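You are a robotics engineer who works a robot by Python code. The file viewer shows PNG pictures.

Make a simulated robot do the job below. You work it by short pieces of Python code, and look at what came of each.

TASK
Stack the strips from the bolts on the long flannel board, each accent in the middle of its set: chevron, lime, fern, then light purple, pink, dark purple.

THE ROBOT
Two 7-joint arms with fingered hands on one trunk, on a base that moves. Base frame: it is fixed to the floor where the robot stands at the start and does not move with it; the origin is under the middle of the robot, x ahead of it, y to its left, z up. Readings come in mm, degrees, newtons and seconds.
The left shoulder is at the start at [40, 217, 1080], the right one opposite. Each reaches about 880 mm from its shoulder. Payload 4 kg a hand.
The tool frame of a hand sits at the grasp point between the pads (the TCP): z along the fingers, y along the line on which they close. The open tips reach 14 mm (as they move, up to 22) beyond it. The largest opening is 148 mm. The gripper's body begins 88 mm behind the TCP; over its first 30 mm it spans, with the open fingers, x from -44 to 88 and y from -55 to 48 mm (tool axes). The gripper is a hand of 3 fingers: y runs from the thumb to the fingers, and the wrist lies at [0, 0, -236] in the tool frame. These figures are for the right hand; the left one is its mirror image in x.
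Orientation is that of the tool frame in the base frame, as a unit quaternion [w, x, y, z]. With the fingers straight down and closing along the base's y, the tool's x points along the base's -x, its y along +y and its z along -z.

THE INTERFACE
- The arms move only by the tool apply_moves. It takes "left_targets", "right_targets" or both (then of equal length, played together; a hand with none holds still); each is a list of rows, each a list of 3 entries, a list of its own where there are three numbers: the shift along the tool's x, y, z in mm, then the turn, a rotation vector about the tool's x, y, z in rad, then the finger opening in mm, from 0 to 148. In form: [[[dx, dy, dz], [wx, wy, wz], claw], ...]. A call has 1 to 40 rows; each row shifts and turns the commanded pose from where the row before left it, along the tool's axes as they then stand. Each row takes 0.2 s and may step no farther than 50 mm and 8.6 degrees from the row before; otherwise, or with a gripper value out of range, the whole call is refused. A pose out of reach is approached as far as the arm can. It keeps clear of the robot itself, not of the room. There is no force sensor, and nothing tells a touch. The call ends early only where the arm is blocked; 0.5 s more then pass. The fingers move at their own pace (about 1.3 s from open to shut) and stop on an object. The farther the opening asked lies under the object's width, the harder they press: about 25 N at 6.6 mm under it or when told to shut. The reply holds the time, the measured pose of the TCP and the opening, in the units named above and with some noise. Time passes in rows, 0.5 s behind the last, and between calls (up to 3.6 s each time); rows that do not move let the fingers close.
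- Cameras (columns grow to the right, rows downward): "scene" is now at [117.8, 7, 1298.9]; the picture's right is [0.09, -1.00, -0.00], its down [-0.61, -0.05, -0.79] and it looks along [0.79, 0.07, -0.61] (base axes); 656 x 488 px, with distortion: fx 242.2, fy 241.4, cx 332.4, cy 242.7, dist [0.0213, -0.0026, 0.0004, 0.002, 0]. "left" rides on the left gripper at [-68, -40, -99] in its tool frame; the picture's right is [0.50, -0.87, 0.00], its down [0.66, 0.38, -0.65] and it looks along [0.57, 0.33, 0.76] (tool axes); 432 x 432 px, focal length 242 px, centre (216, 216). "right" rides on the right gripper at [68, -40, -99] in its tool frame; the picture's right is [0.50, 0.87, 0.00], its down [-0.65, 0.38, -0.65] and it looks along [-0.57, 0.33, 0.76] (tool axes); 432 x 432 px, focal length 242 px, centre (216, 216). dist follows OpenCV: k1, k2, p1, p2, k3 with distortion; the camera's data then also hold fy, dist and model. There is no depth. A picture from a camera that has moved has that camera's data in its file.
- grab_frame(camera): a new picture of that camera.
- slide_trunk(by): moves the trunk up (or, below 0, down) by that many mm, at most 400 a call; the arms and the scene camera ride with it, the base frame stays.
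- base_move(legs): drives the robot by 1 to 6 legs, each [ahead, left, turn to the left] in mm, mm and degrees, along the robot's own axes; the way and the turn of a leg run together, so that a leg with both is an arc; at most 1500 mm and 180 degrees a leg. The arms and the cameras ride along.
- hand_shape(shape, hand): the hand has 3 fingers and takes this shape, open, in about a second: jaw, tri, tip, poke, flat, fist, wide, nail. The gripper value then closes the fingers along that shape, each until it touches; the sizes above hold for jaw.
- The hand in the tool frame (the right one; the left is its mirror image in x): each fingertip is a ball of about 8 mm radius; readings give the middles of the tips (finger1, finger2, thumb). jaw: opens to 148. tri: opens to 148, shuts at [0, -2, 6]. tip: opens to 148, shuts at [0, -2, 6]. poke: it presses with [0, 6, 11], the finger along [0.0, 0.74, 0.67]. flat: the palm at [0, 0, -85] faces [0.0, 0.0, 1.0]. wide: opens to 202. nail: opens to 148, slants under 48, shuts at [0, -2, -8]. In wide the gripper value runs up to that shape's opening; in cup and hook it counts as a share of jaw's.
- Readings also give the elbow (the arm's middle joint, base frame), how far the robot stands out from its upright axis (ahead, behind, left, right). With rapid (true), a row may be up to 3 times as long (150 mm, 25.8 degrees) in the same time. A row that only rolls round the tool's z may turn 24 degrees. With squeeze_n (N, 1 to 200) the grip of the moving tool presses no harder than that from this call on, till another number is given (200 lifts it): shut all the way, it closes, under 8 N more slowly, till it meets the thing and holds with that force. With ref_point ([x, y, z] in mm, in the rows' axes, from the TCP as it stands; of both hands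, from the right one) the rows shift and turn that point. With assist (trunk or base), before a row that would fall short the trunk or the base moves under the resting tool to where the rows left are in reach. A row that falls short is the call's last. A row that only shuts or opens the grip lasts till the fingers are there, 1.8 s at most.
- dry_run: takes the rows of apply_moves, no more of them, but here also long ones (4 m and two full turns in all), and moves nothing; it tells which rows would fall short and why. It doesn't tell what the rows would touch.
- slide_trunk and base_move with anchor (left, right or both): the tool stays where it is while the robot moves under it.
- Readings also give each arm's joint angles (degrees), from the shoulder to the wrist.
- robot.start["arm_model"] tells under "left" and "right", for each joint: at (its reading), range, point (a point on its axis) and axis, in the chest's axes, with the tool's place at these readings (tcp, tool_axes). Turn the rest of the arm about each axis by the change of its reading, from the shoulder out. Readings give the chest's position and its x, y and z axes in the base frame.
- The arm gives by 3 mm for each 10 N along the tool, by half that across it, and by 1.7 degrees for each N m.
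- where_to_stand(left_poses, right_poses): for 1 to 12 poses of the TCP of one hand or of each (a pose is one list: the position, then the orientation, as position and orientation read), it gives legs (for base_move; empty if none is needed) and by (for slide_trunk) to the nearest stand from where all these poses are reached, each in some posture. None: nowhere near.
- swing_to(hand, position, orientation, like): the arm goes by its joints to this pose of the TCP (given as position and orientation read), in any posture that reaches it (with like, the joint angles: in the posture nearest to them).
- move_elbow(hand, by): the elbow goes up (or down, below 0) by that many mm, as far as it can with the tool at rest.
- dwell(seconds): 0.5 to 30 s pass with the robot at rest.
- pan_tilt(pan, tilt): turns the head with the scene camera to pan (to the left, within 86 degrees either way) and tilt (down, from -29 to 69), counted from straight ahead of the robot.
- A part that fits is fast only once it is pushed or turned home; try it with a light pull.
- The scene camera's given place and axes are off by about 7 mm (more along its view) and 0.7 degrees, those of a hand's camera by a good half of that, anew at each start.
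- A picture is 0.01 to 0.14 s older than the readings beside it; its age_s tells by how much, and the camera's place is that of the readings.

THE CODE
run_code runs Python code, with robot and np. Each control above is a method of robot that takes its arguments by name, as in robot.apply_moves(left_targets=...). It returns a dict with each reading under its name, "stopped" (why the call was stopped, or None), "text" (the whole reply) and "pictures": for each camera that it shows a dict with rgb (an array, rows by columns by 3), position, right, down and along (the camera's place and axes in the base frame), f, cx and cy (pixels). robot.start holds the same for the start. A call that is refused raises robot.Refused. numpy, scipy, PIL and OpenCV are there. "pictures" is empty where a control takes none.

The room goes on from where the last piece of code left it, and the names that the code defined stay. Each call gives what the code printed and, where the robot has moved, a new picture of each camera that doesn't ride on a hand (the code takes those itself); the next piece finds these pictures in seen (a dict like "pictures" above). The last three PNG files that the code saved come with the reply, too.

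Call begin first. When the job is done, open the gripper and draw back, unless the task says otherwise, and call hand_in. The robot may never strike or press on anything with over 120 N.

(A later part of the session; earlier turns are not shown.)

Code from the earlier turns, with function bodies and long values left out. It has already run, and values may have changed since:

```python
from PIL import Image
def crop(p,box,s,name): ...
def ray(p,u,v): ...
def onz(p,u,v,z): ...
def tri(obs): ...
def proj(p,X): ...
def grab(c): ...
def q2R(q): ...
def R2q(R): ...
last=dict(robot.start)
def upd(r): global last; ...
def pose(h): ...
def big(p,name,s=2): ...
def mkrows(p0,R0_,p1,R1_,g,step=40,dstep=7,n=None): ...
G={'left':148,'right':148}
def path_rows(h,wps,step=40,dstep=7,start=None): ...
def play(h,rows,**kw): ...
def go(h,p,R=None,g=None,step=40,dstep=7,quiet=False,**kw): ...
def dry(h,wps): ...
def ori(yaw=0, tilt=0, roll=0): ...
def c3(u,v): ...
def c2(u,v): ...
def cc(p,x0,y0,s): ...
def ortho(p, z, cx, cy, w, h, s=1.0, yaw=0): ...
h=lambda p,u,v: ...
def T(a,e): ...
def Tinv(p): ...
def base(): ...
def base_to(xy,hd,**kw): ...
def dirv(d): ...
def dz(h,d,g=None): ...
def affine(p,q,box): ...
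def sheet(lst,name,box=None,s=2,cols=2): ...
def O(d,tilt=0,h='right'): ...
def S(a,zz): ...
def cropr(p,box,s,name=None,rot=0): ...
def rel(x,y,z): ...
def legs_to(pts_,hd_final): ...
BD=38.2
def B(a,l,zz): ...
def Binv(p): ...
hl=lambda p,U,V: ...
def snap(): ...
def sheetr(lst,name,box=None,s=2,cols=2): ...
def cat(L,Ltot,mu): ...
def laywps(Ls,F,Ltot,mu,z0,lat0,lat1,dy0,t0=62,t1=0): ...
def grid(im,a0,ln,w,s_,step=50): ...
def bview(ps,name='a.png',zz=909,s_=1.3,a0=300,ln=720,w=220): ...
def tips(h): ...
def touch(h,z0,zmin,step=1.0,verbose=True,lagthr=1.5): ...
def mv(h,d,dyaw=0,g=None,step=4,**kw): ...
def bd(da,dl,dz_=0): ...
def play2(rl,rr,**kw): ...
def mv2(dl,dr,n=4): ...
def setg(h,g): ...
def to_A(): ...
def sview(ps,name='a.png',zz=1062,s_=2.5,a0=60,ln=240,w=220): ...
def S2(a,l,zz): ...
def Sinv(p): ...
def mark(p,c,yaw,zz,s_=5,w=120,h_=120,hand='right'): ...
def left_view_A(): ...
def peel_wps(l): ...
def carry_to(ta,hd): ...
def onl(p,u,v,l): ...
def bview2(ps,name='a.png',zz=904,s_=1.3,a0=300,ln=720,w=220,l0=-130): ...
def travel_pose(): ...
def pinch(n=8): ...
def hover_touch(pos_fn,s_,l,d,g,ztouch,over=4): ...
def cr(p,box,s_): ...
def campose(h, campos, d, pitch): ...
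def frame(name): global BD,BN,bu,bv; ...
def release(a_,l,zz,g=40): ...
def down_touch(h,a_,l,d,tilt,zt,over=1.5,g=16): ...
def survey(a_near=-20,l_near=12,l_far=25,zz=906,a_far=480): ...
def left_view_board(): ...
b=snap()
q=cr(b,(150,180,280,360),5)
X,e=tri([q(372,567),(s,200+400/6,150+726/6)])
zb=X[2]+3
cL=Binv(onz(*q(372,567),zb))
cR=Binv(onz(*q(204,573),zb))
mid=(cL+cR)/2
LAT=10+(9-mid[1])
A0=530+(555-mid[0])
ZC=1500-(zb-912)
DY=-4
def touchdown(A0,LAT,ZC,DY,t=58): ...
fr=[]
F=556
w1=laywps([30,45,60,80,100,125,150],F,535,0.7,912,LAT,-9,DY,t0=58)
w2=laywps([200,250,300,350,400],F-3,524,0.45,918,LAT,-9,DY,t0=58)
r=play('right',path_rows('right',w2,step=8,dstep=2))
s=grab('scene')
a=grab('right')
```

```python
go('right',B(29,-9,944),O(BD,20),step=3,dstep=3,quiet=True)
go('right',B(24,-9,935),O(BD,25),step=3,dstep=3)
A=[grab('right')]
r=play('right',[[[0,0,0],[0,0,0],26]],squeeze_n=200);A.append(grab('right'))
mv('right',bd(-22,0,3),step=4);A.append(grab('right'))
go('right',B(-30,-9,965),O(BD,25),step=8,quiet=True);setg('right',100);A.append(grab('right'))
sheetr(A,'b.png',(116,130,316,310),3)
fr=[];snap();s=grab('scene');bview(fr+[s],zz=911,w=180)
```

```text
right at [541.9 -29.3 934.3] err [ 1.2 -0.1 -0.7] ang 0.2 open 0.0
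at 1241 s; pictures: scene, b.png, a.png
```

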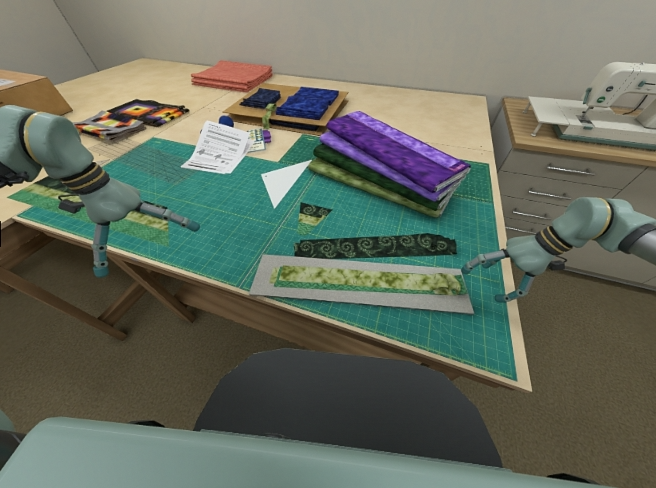

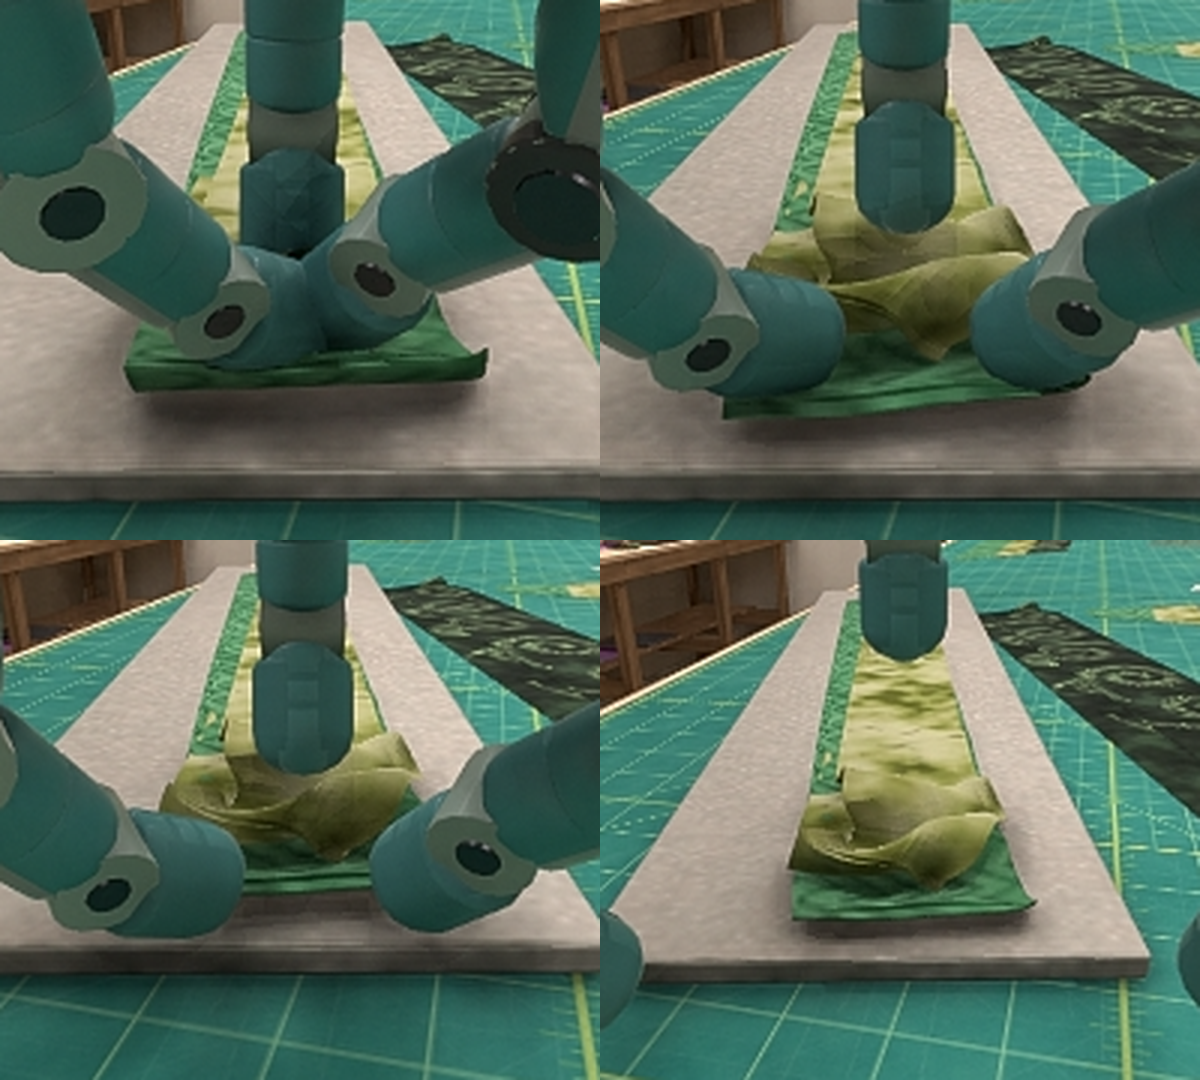

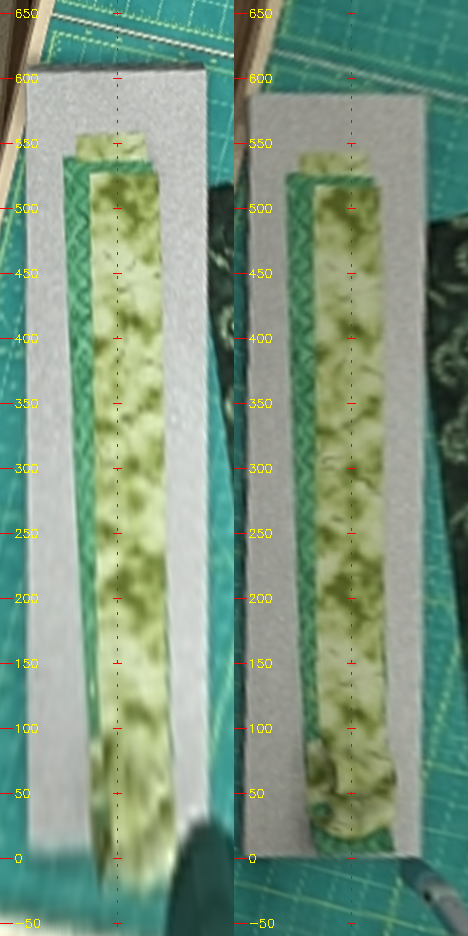

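```python
ps=grab('scene');pr=grab('right');pl=grab('left')
big(ps,'a.png',2);sheet([pl,pr],'b.png',s=2)
bview([ps,pl,pr],'c.png',zz=912)
print(last)
```

```text
{'stopped': None, 'text': "time_s: 1241.1\nleft_position: [1103.8, 477.4, 1091.3]\nleft_orientation: [-0.085, -0.608, 0.79, -0.01]\nleft_opening: 200.7\nleft_shape: wide\nleft_fingertips: [[-95.6, 54.5, -11.5], [94.9, 53.4, -10.6], [0.0, -109.1, -13.1]]\nleft_joint angles: [85.7, 75.9, -80.5, 97.0, -117.5, 110.5, 22.9]\nleft_elbow: [1021.9, 763.2, 1298.8]\nright_position: [498.5, -60.7, 963.2]\nright_orientation: [0.176, -0.069, 0.974, 0.126]\nright_opening: 98.6\nright_shape: jaw\nright_fingertips: [[50.2, 29.8, 6.3], [-50.2, 29.0, 6.3], [-0.3, -58.0, 6.0]]\nright_joint angles: [69.6, 62.9, -82.4, 84.3, -97.7, 84.2, 20.4]\nright_elbow: [198.5, 40.3, 1237.9]\nright joints allow a turn about the tool's z of: [150.0, -190.0]\ntrunk travel left (down, up): [-473.0, 33.0]\nrobot x, y, heading: [481.9, 540.7, -52.1]\nstands out: [564.0, 276.0, 628.0, 593.0]\nchest position: [482.0, 537.6, 1303.0]\nchest axes: [[0.6158, -0.7879, -0.0038], [0.7879, 0.6158, -0.0002], [0.0025, -0.0028, 1.0]]\nhead pan, tilt: [5.0, 50.0]", 'time_s': 1241.1, 'left_position': [1103.8, 477.4, 1091.3], 'left_orientation': [-0.085, -0.608, 0.79, -0.01], 'left_opening': 200.7, 'left_shape': 'wide', 'left_fingertips': [[-95.6, 54.5, -11.5], [94.9, 53.4, -10.6], [0.0, -109.1, -13.1]], 'left_joint angles': [85.7, 75.9, -80.5, 97.0, -117.5, 110.5, 22.9], 'left_elbow': [1021.9, 763.2, 1298.8], 'right_position': [498.5, -60.7, 963.2], 'right_orientation': [0.176, -0.069, 0.974, 0.126], 'right_opening': 98.6, 'right_shape': 'jaw', 'right_fingertips': [[50.2, 29.8, 6.3], [-50.2, 29.0, 6.3], [-0.3, -58.0, 6.0]], 'right_joint angles': [69.6, 62.9, -82.4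, 84.3, -97.7, 84.2, 20.4], 'right_elbow': [198.5, 40.3, 1237.9], 'trunk travel left (down, up)': [-473.0, 33.0], 'robot x, y, heading': [481.9, 540.7, -52.1], 'stands out': [564.0, 276.0, 628.0, 593.0], 'chest position': [482.0, 537.6, 1303.0], 'chest axes': [[0.6158, -0.7879, -0.0038], [0.7879, 0.6158, -0.0002], [0.0025, -0.0028, 1.0]], 'head pan, tilt': [5.0, 50.0], 'pictures': {'scene': {'position': array([ 117.8,    7. , 1298.9]), 'right': array([ 0.1, -1. , -0. ]), 'down': array([-0.6, -0.1, -0.8]), 'along': array([ 0.8,  0.1, -0.6]), 'f': 242.2, 'cx': 332.4, 'cy': 242.7, 'fy': 241.4, 'dist': array([ 0., -0.,  0.,  0.,  0.]), 'model': 'radial', 'age_s': 0.055, 'rgb': array([[[ 27,  30,  33],
        [ 27,  30,  34],
        [ 28,  29,  33],
        ...,
        [165, 161, 149],
        [165, 162, 149],
        [165, 162, 148]],

       [[ 28,  30,  33],
        [ 28,  29,  33],
        [ 29,  29,  34],
        ...,
        [165, 161, 148],
        [165, 161, 147],
        [165, 162, 148]],

       [[ 27,  29,  32],
        [ 28,  28,  33],
        [ 28,  28,  32],
        ...,
        [166, 163, 149],
        [165, 161, 147],
        [165, 163, 149]],

       ...,

       [[ 58,  70,  63],
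        [ 59,  71,  62],
        [ 59,  70,  62],
        ...,
        [ 70,  65,  47],
        [ 69,  64,  46],
        [ 70,  64,  48]],

       [[ 59,  70,  61],
        [ 59,  71,  62],
        [ 60,  72,  63],
        ...,
        [ 67,  63,  45],
        [ 67,  62,  44],
        [ 67,  61,  44]],

       [[ 59,  71,  62],
        [ 58,  70,  61],
        [ 59,  70,  61],
        ...,
        [ 70,  65,  48],
        [ 67,  61,  44],
        [ 66,  59,  41]]], shape=(488, 656, 3), dtype=uint8)}, 'right': {'position': array([ 313.7, -283.5, 1283. ]), 'right': array([-0.5,  0.9,  0. ]), 'down': array([0.7, 0.4, 0.7]), 'along': array([ 0.6,  0.3, -0.8]), 'f': 241.5, 'cx': 216.0, 'cy': 216.0, 'age_s': 0.05, 'rgb': array([[[ 93,  78,  57],
        [ 91,  78,  57],
        [ 86,  73,  53],
        ...,
        [125, 121, 121],
        [ 70,  66,  66],
        [117, 112, 113]],

       [[ 99,  84,  62],
        [ 92,  78,  57],
        [ 90,  76,  55],
        ...,
        [118, 114, 114],
        [113, 109, 109],
        [185, 180, 181]],

       [[ 95,  81,  58],
        [ 90,  76,  54],
        [ 90,  76,  55],
        ...,
        [133, 130, 128],
        [118, 114, 113],
        [ 73,  68,  68]],

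       ...,

       [[ 16,  15,  14],
        [ 16,  15,  14],
        [ 16,  16,  14],
        ...,
        [ 48,  46,  45],
        [ 48,  46,  44],
        [ 50,  49,  46]],

       [[ 16,  15,  14],
        [ 15,  15,  14],
        [ 15,  15,  13],
        ...,
        [ 47,  44,  43],
        [ 47,  46,  44],
        [ 49,  48,  45]],

       [[ 17,  15,  14],
        [ 17,  16,  15],
        [ 14,  14,  12],
        ...,
        [ 47,  45,  43],
        [ 47,  46,  44],
        [ 49,  48,  46]]], shape=(432, 432, 3), dtype=uint8)}, 'left': {'position': array([ 517.5,   18.7, 1324.3]), 'right': array([-0.5, -0.9, -0. ]), 'down': array([-0.7,  0.4,  0.7]), 'along': array([-0.6,  0.3, -0.8]), 'f': 241.5, 'cx': 216.0, 'cy': 216.0, 'age_s': 0.042, 'rgb': array([[[100,  92,  71],
        [228, 223, 199],
        [255, 255, 231],
        ...,
        [ 96,  90,  70],
        [ 85,  78,  59],
        [ 91,  84,  66]],

       [[ 86,  79,  59],
        [105,  98,  76],
        [158, 153, 128],
        ...,
        [ 87,  81,  61],
        [ 82,  75,  56],
        [ 89,  82,  63]],

       [[ 97,  89,  70],
        [ 94,  88,  67],
        [ 88,  82,  60],
        ...,
        [ 83,  77,  58],
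        [ 82,  77,  57],
        [ 87,  82,  61]],

       ...,

       [[ 44,  46,  47],
        [ 43,  46,  47],
        [ 45,  48,  48],
        ...,
        [ 26,  28,  27],
        [ 27,  29,  27],
        [ 28,  31,  28]],

       [[ 44,  47,  48],
        [ 44,  47,  47],
        [ 47,  50,  50],
        ...,
        [ 27,  29,  27],
        [ 28,  30,  28],
        [ 27,  30,  26]],

       [[ 46,  50,  51],
        [ 46,  50,  50],
        [ 47,  49,  49],
        ...,
        [ 28,  30,  26],
        [ 28,  30,  27],
        [ 28,  30,  26]]], shape=(432, 432, 3), dtype=uint8)}}, 'arm_model': {'left': {'at': [140.92, 11.03, -105.55, 64.7, -94.83, 137.23, -87.74], 'range': [[-66.0, 170.0], [-23.0, 147.0], [-147.0, 147.0], [2.0, 144.0], [-164.0, 164.0], [-164.0, 164.0], [-172.0, 172.0]], 'point': [[35.8, 147.5, 0.8], [35.8, 217.6, 0.8], [103.2, 238.7, 84.5], [270.4, 259.4, 279.1], [332.4, 208.0, 327.3], [437.5, 62.1, 385.0], [437.9, 62.0, 330.0]], 'axis': [[0.0, -1.0, 0.001], [-0.7787, 0.0006, 0.6273], [-0.6158, -0.1921, -0.7642], [0.7181, 0.2625, -0.6446], [-0.5564, 0.7728, -0.3051], [0.03, 0.8659, 0.4992], [-0.0069, 0.0013, 1.0]], 'slides': [False, False, False, False, False, False, False], 'tcp': [439.2, 61.7, 149.3], 'tool_axes': [[-1.0, -0.0007, -0.0069], [-0.0007, 1.0, -0.0013], [0.0069, -0.0013, -1.0]]}, 'right': {'at': [138.38, 43.08, -94.71, 95.8, -111.61, 149.46, 88.36], 'range': [[-66.0, 170.0], [-23.0, 147.0], [-147.0, 147.0], [2.0, 144.0], [-164.0, 164.0], [-164.0, 164.0], [-172.0, 172.0]], 'point': [[35.8, -145.3, 1.1], [35.8, -215.5, 1.2], [88.7, -290.3, 61.3], [227.5, -442.9, 215.2], [284.4, -390.5, 268.4], [371.4, -240.6, 343.6], [371.8, -240.7, 288.6]], 'axis': [[0.0, -1.0, 0.001], [0.7502, -0.0007, -0.6612], [0.4829, -0.6825, 0.5486], [-0.7106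, 0.0607, 0.701], [0.4603, 0.7936, 0.3979], [0.0284, 0.865, -0.5009], [0.007, -0.0011, -1.0]], 'slides': [False, False, False, False, False, False, False], 'tcp': [373.0, -240.9, 107.9], 'tool_axes': [[-1.0, 0.0001, -0.007], [0.0002, 1.0, -0.0011], [0.007, -0.0011, -1.0]]}}, "right joints allow a turn about the tool's z of": [150.0, -190.0], "left joints allow a turn about the tool's z of": [190.0, -150.0], 'left hand out of reach, approached as far as the arm can': 'row 13 (row 13: the arm is stretched; short by 16.0 mm and 3.0 degrees)'}
at 1241 s; pictures: a.png, b.png, c.png
```

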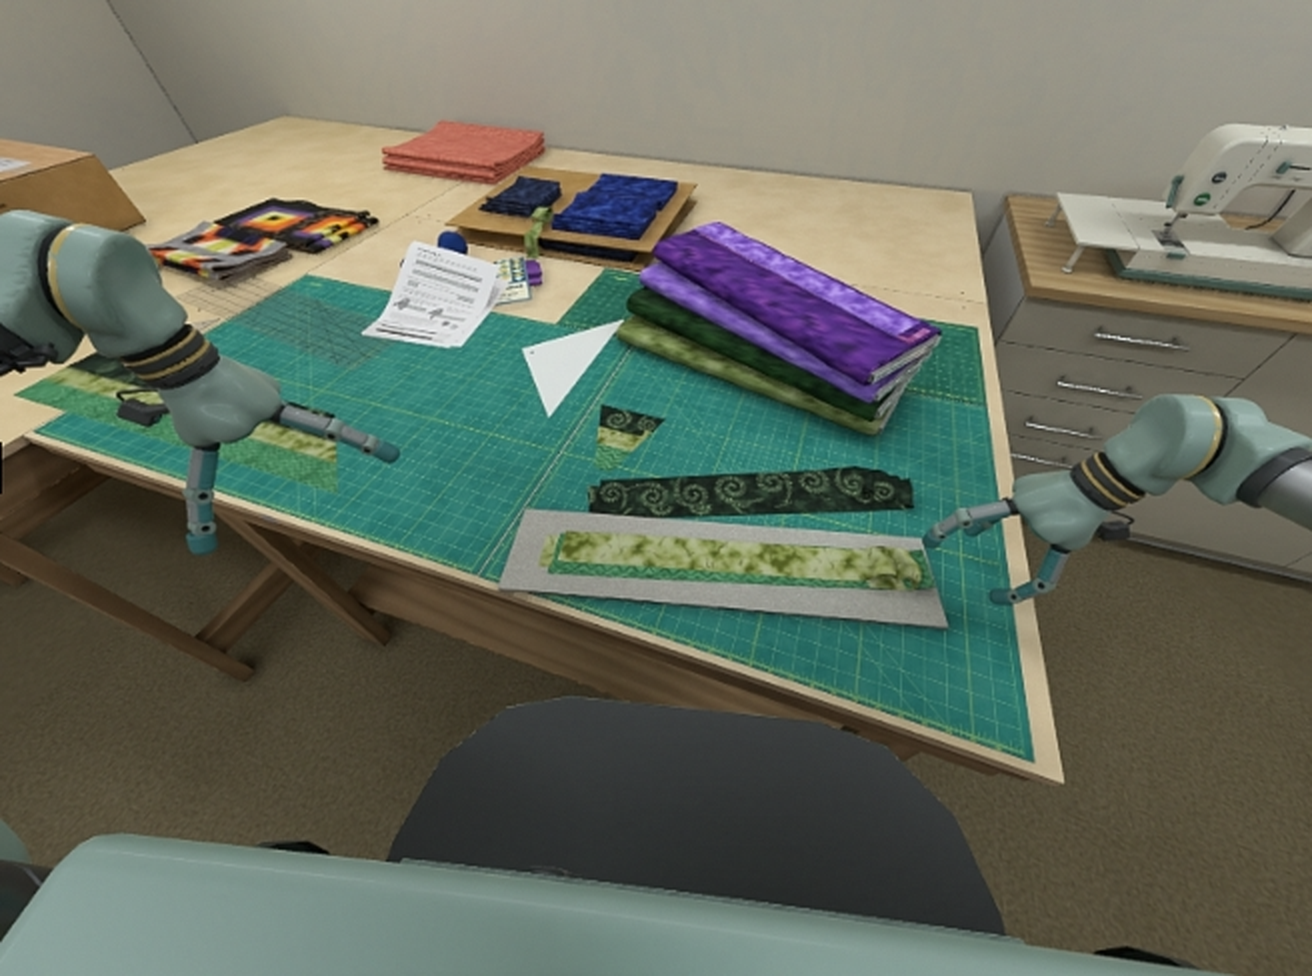

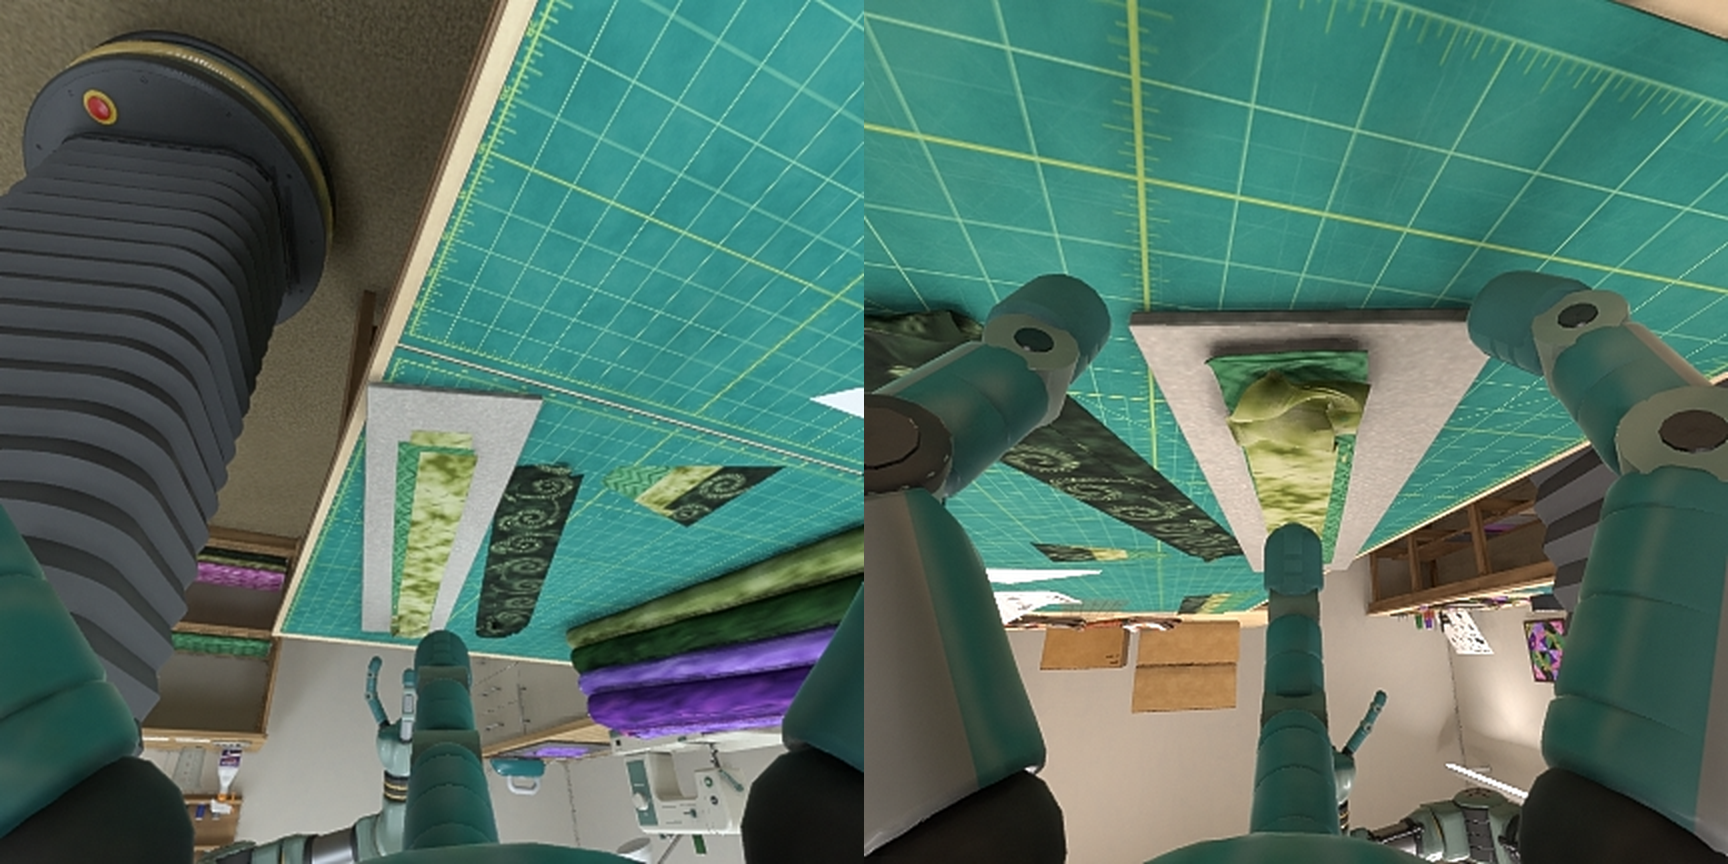

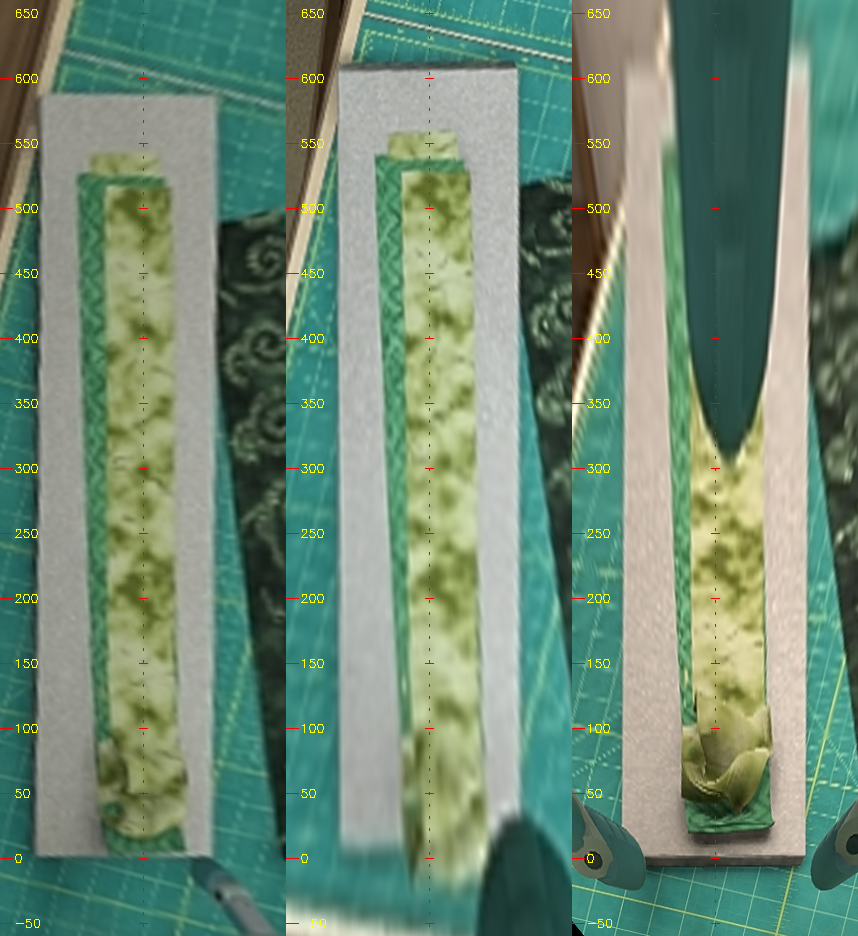

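```python
last.pop('pictures',None);last.pop('arm_model',None)
cropr(pr,(150,150,290,290),6,'a.png',180)
crop(ps,(400,250,490,320),10,'b.png')
```

```text
at 1241 s; pictures: a.png, b.png
```

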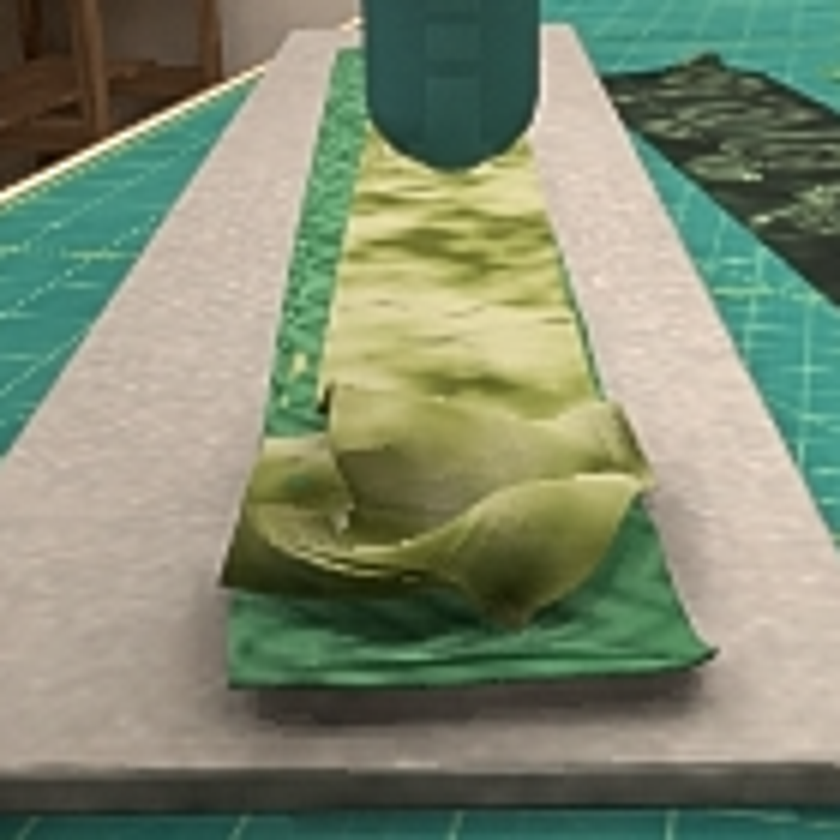

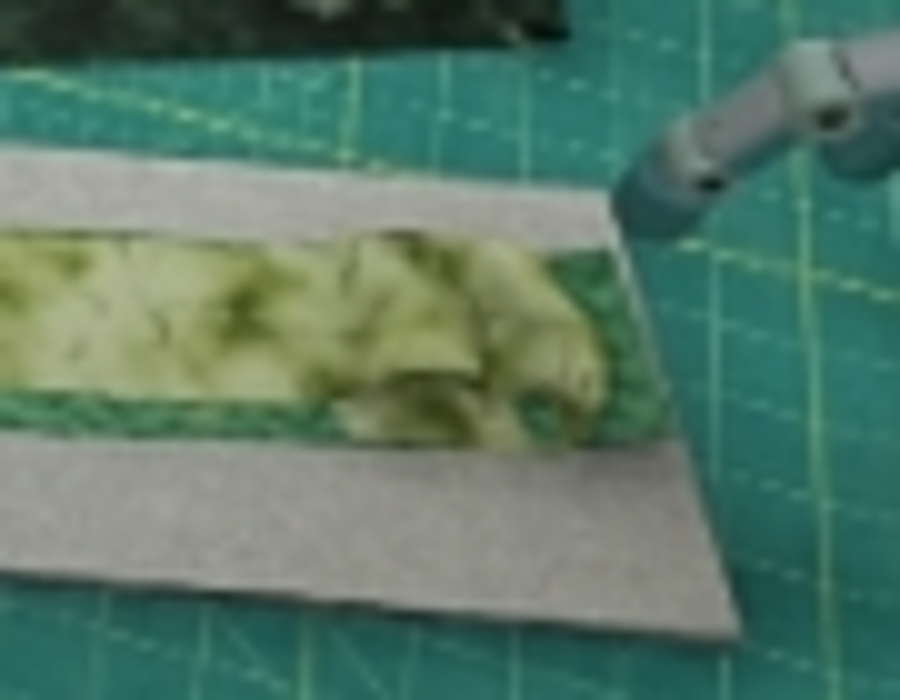

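```python
upd(robot.hand_shape(shape='jaw',hand='left'));G['left']=148
dry('left',[(B(400,20,1080),O(BD+180,15,'left')),(B(150,0,1000),O(BD+180,20,'left')),(B(150,0,925),O(BD+180,20,'left'))])
go('right',B(30,-5,990),O(BD,0),g=100)
a=grab('right')
go('right',B(70,-5,1010),O(BD,-20),g=100)
b=grab('right')
bview([a,b],'a.png',zz=916,s_=4,a0=70,ln=200,w=150)
sheetr([a,b],'b.png',(100,80,332,312),4)
```

```text
every row is in reach
left fingertips at the last pose, as now bent (base frame): [[621.0, 133.0, 904.0], [574.0, 4.0, 948.0], [710.0, 20.0, 905.0]]
right at [543.  -22.9 990.8] err [ 0.  -0.5  0.8] ang 0.5 open 98.7
right at [ 575.8    3.5 1009.6] err [ 1.4  1.1 -0.4] ang 0.3 open 98.7
at 1245 s; pictures: scene, a.png, b.png
```

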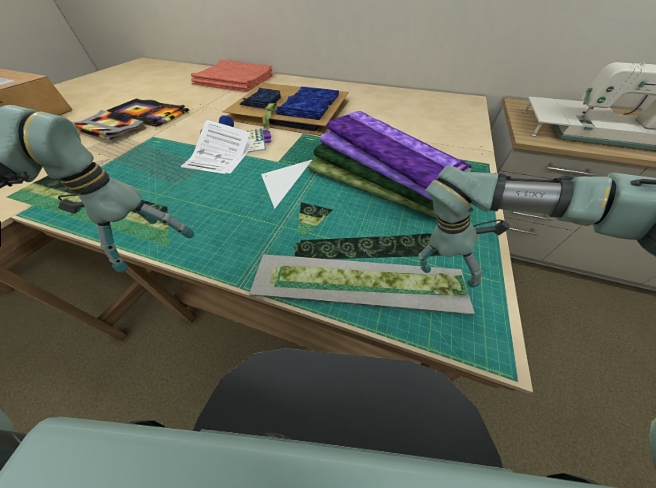

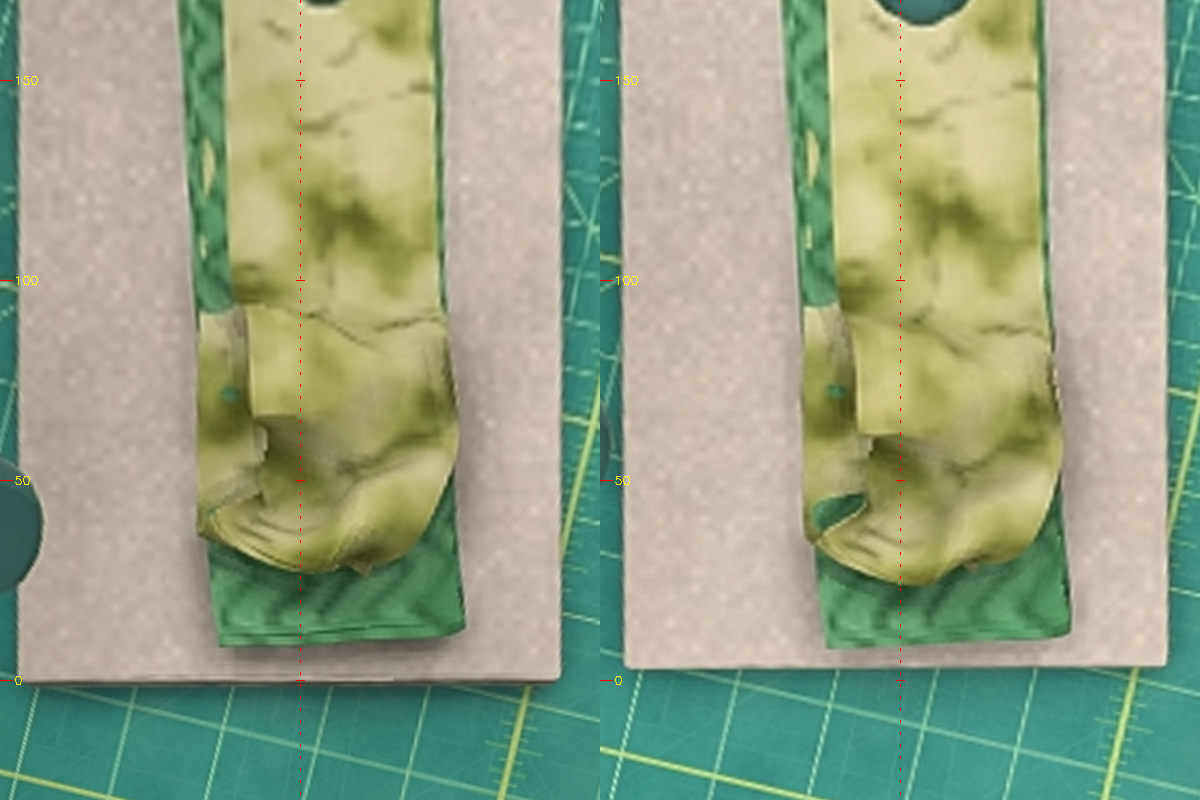

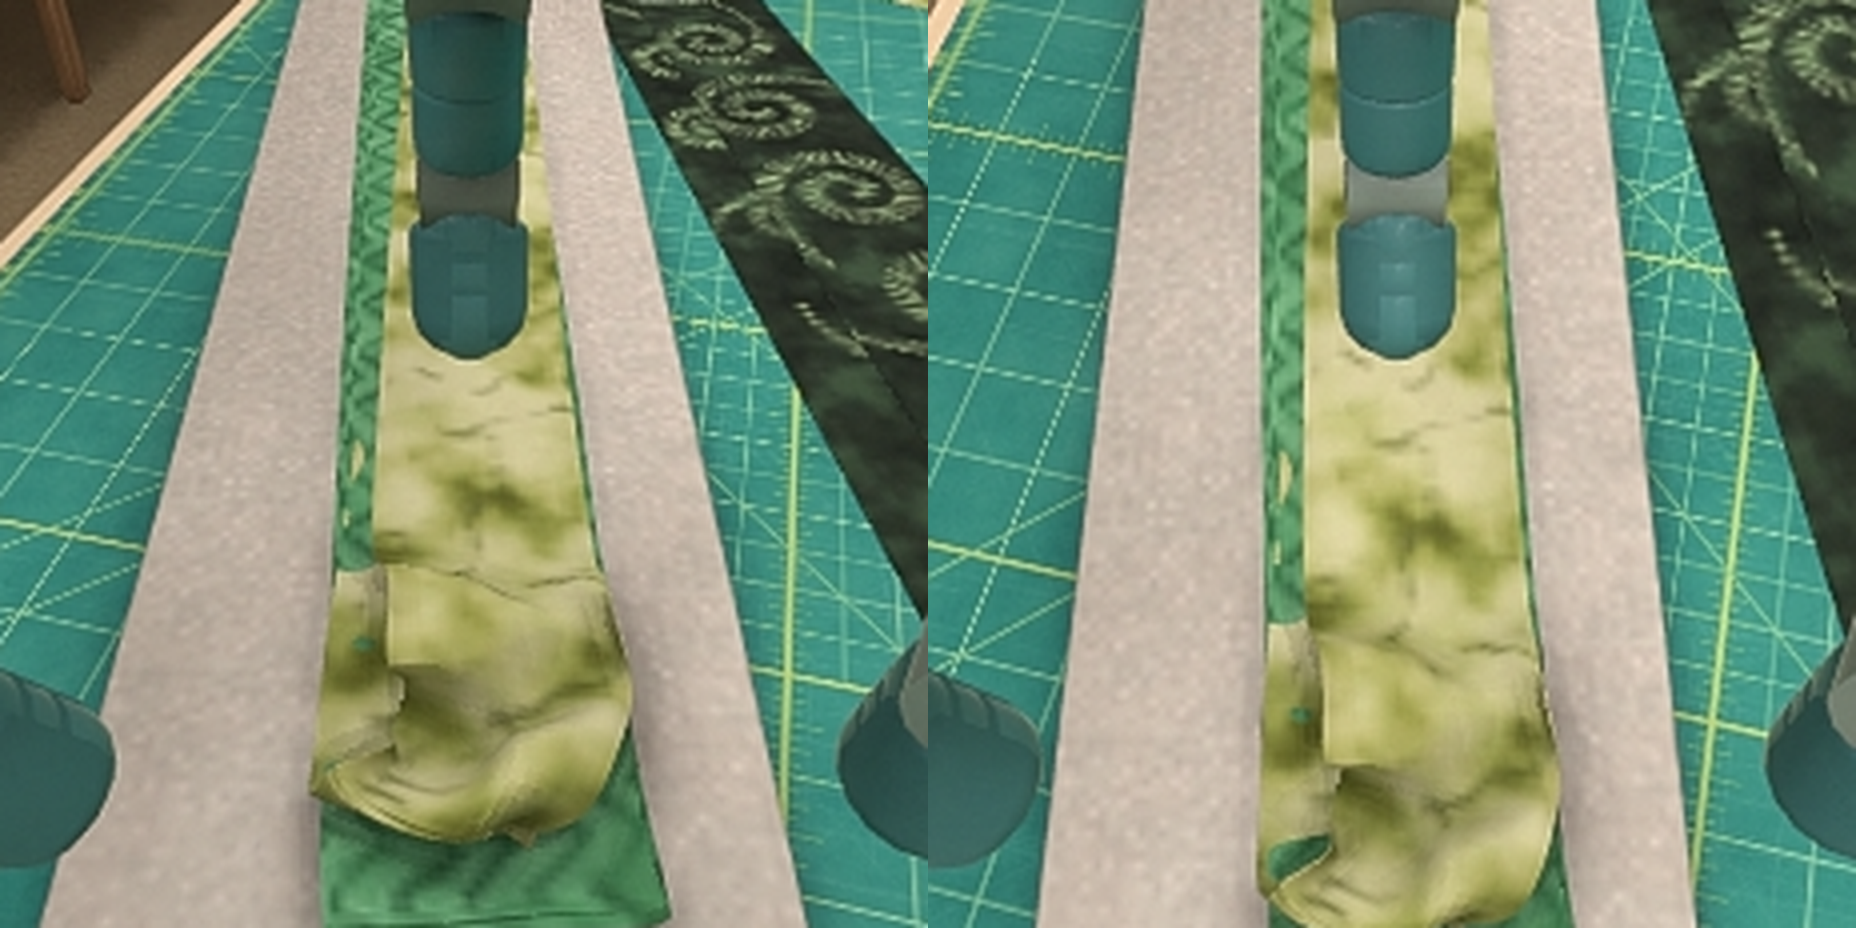

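```python
go('right',B(-10,-5,1000),O(BD,20),g=24,quiet=True);setg('right',24)
go('left',B(400,10,1050),O(BD+180,20,'left'),g=20,quiet=True);setg('left',20)
go('left',B(150,-8,990),O(BD+180,22,'left'),quiet=True)
down_touch('left',135,-8,BD+180,22,929,over=1.5,g=20)
print([Binv(t) for t in tips('left')])
go('right',B(45,-5,960),O(BD,22),step=15,quiet=True)
print([Binv(t) for t in tips('right')])
l=grab('left');a=grab('right')
sheetr([l,a],'a.png',(100,80,332,312),4)
```

```text
left [(932.5, 0.9), (931.0, -0.2), (929.5, 0.2), (928.0, 0.4), (927.5, 1.1)]
[array([141.5,   7.9, 919.4]), array([117. ,  -6.7, 931.1]), array([141.1, -21.8, 920.5])]
[array([ 41.8,  13.6, 952. ]), array([ 68. ,  -4.5, 963. ]), array([ 41.3, -21.3, 951.6])]
at 1260 s; pictures: scene, a.png
```

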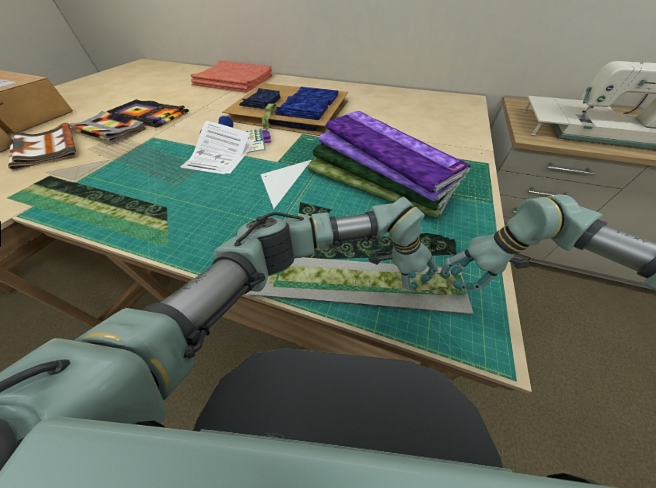

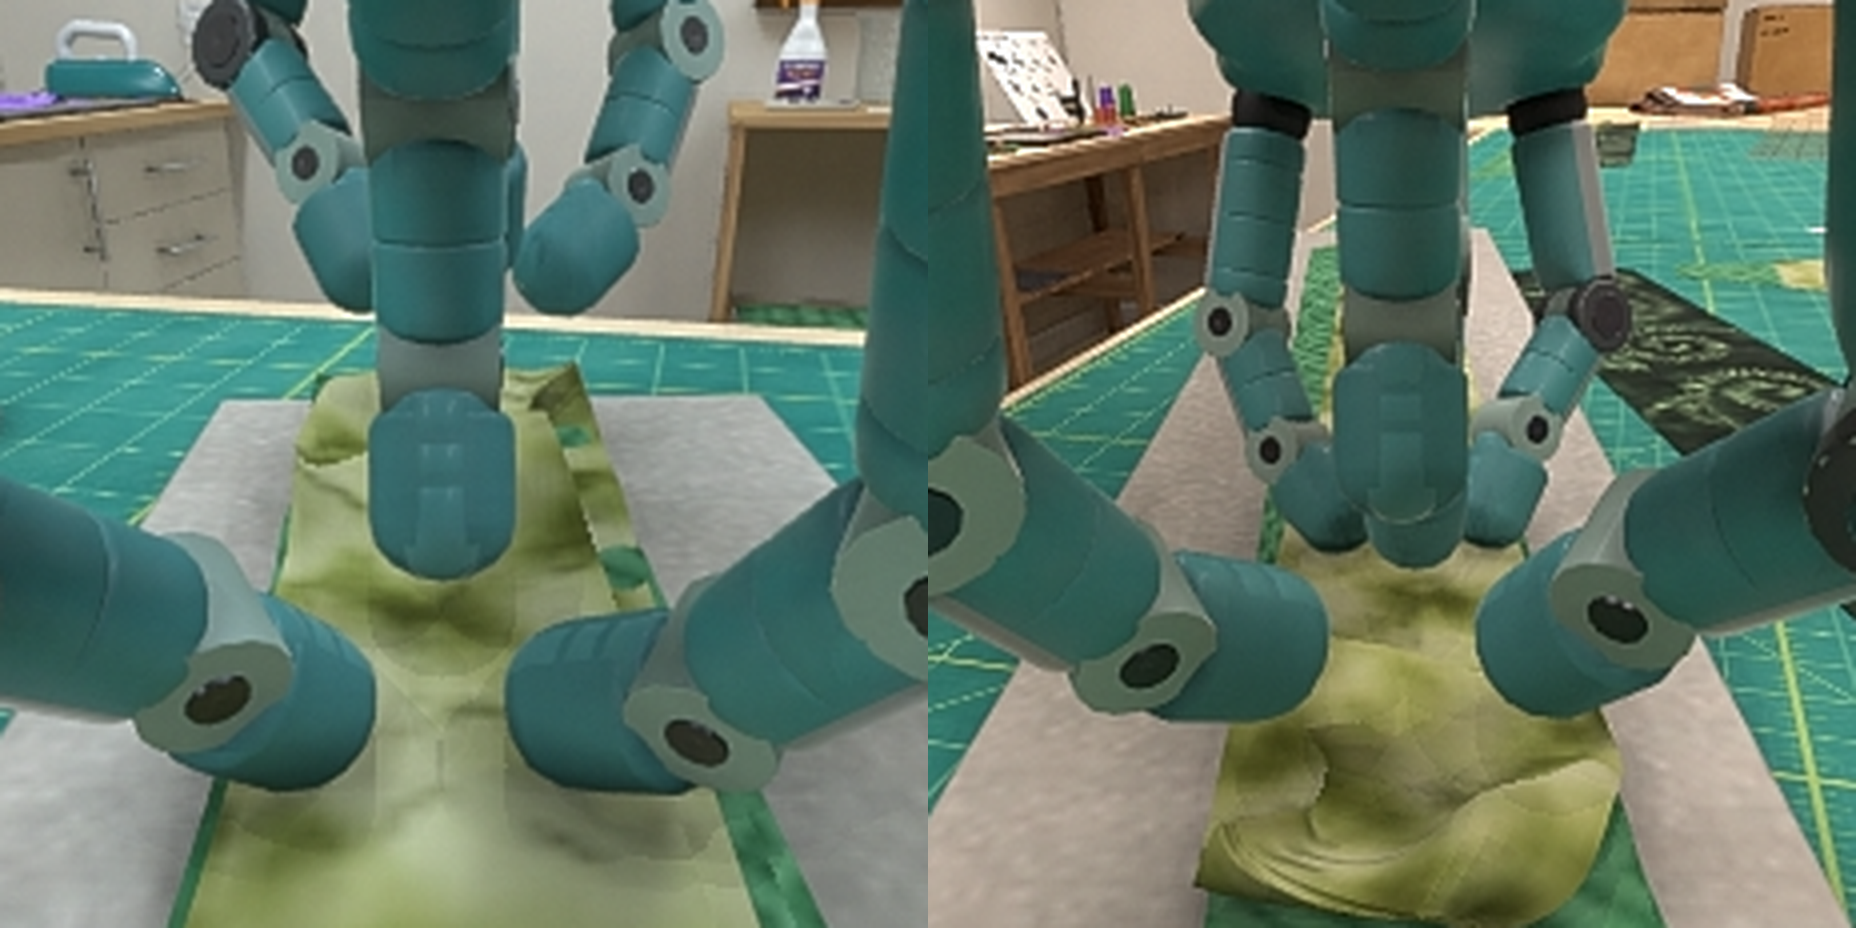

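```python
dz('left',-1)
go('right',B(50,-7,945),O(BD,22),step=6,quiet=True)
fr=[grab('right')]
go('right',B(50,-7,935),O(BD,22),step=3,quiet=True);fr.append(grab('right'))
for z_ in (933,931.5,930):
    r=go('right',B(50,-7,z_),O(BD,22),step=3,quiet=True);print(z_,Binv(pose('right')[0]))
fr.append(grab('right'))
for k in range(3):
    mv('right',bd(-6,0,0),step=2);print(Binv(pose('right')[0]));fr.append(grab('right'))
sheet([Image.fromarray(f['rgb']).rotate(180).__array__() for f in fr],'a.png',box=(116,150,316,370),s=3,cols=3)
cropr(grab('left'),(130,160,300,290),5,'b.png',180)
```

```text
933 [ 49.7  -8.  934.1]
931.5 [ 48.6  -7.5 932. ]
930 [ 51.2  -8.  929.7]
[ 46.1  -6.8 930.4]
[ 40.1  -6.9 929.7]
[ 33.2  -7.8 929.7]
Traceback (most recent call last):
  File "code115", line 10, in <module>
    sheet([Image.fromarray(f['rgb']).rotate(180).__array__() for f in fr],'a.png',box=(116,150,316,370),s=3,cols=3)
           ^^^^^^^^^^^^^^^^^^^^^^^^^^^^^^^^^^^^^^^^^^^^^^^
AttributeError: 'Image' object has no attribute '__array__'
at 1268 s; pictures: scene
```

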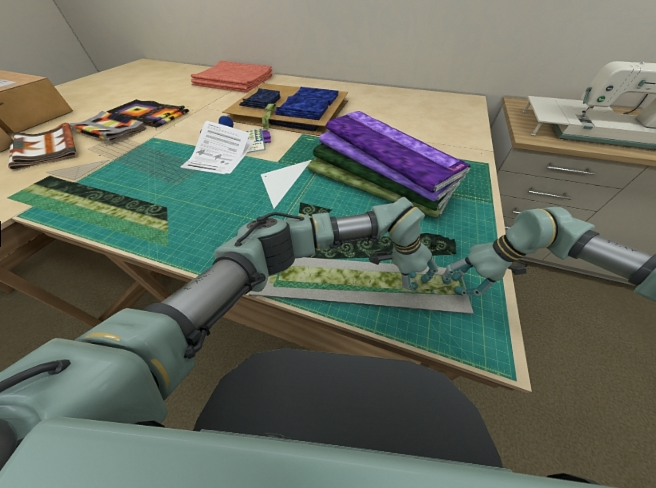

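```python
def sh(fr,name,box=(116,150,316,370),s=3,cols=3): sheet([np.ascontiguousarray(f['rgb'][::-1,::-1]) for f in fr],name,box=box,s=s,cols=cols)
sh(fr,'a.png')
cropr(grab('left'),(130,160,300,290),5,'b.png',180)
```

```text
at 1268 s; pictures: a.png, b.png
```

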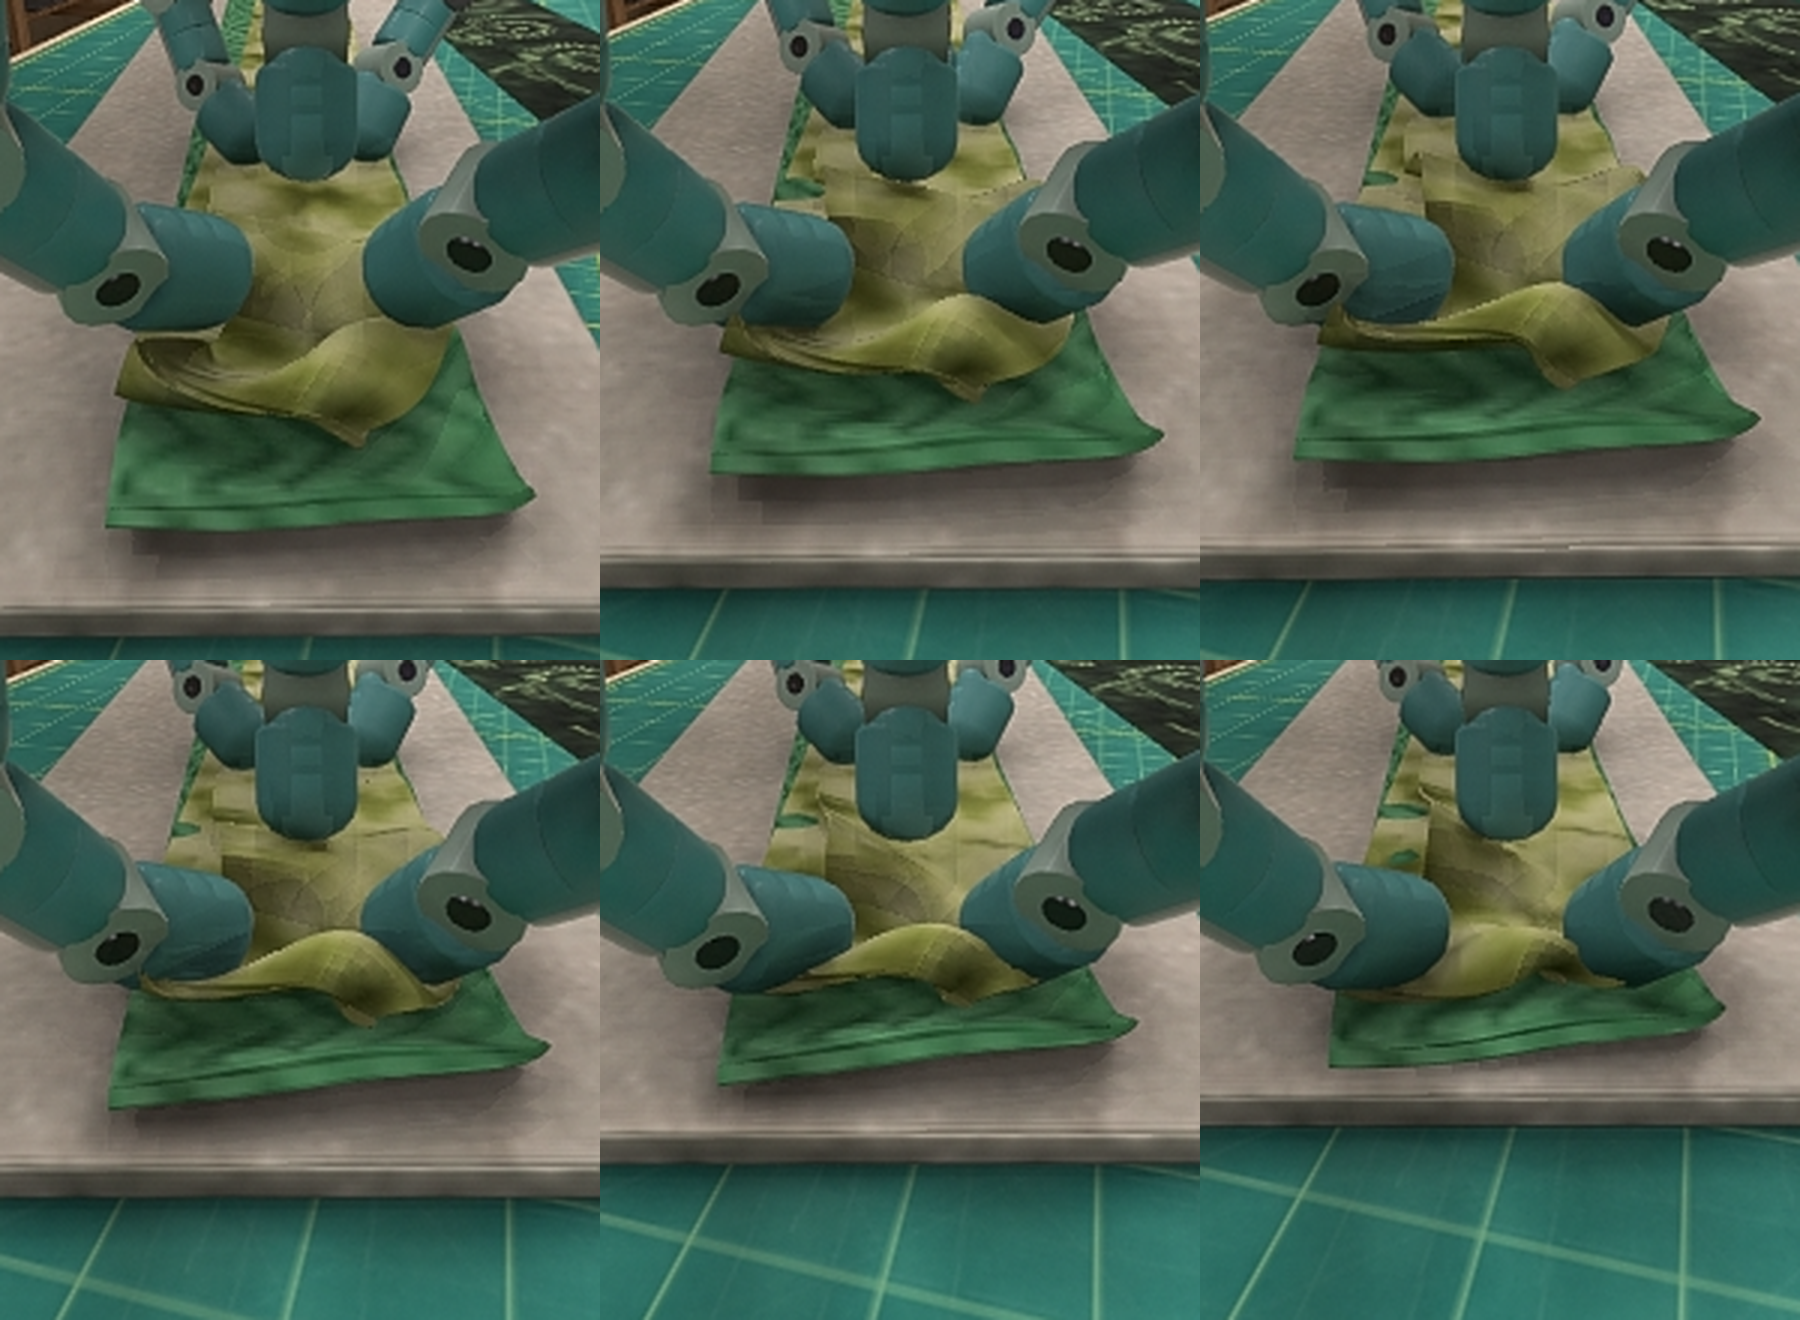

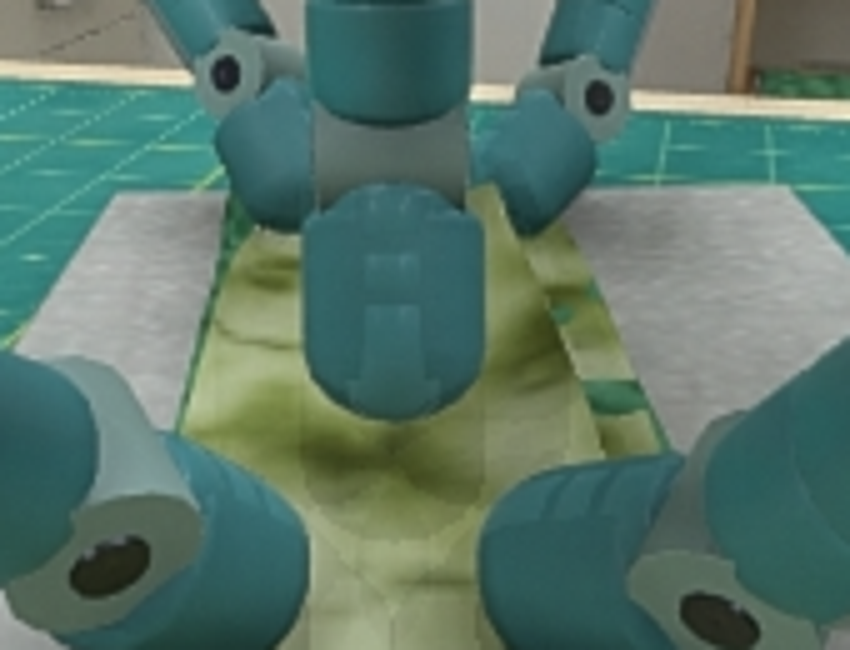

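```python
mv('right',bd(-4,0,-1),step=2);a0=grab('right')
mv('right',bd(0,0,20),step=4)
go('right',B(-20,-7,965),O(BD,22),g=90,quiet=True);setg('right',90)
a=grab('right');l=grab('left')
sh([a0,a,l],'a.png',box=(116,130,316,330),s=3)
bview([a],'b.png',zz=916,s_=4,a0=70,ln=200,w=150)
```

```text
at 1272 s; pictures: scene, a.png, b.png
```

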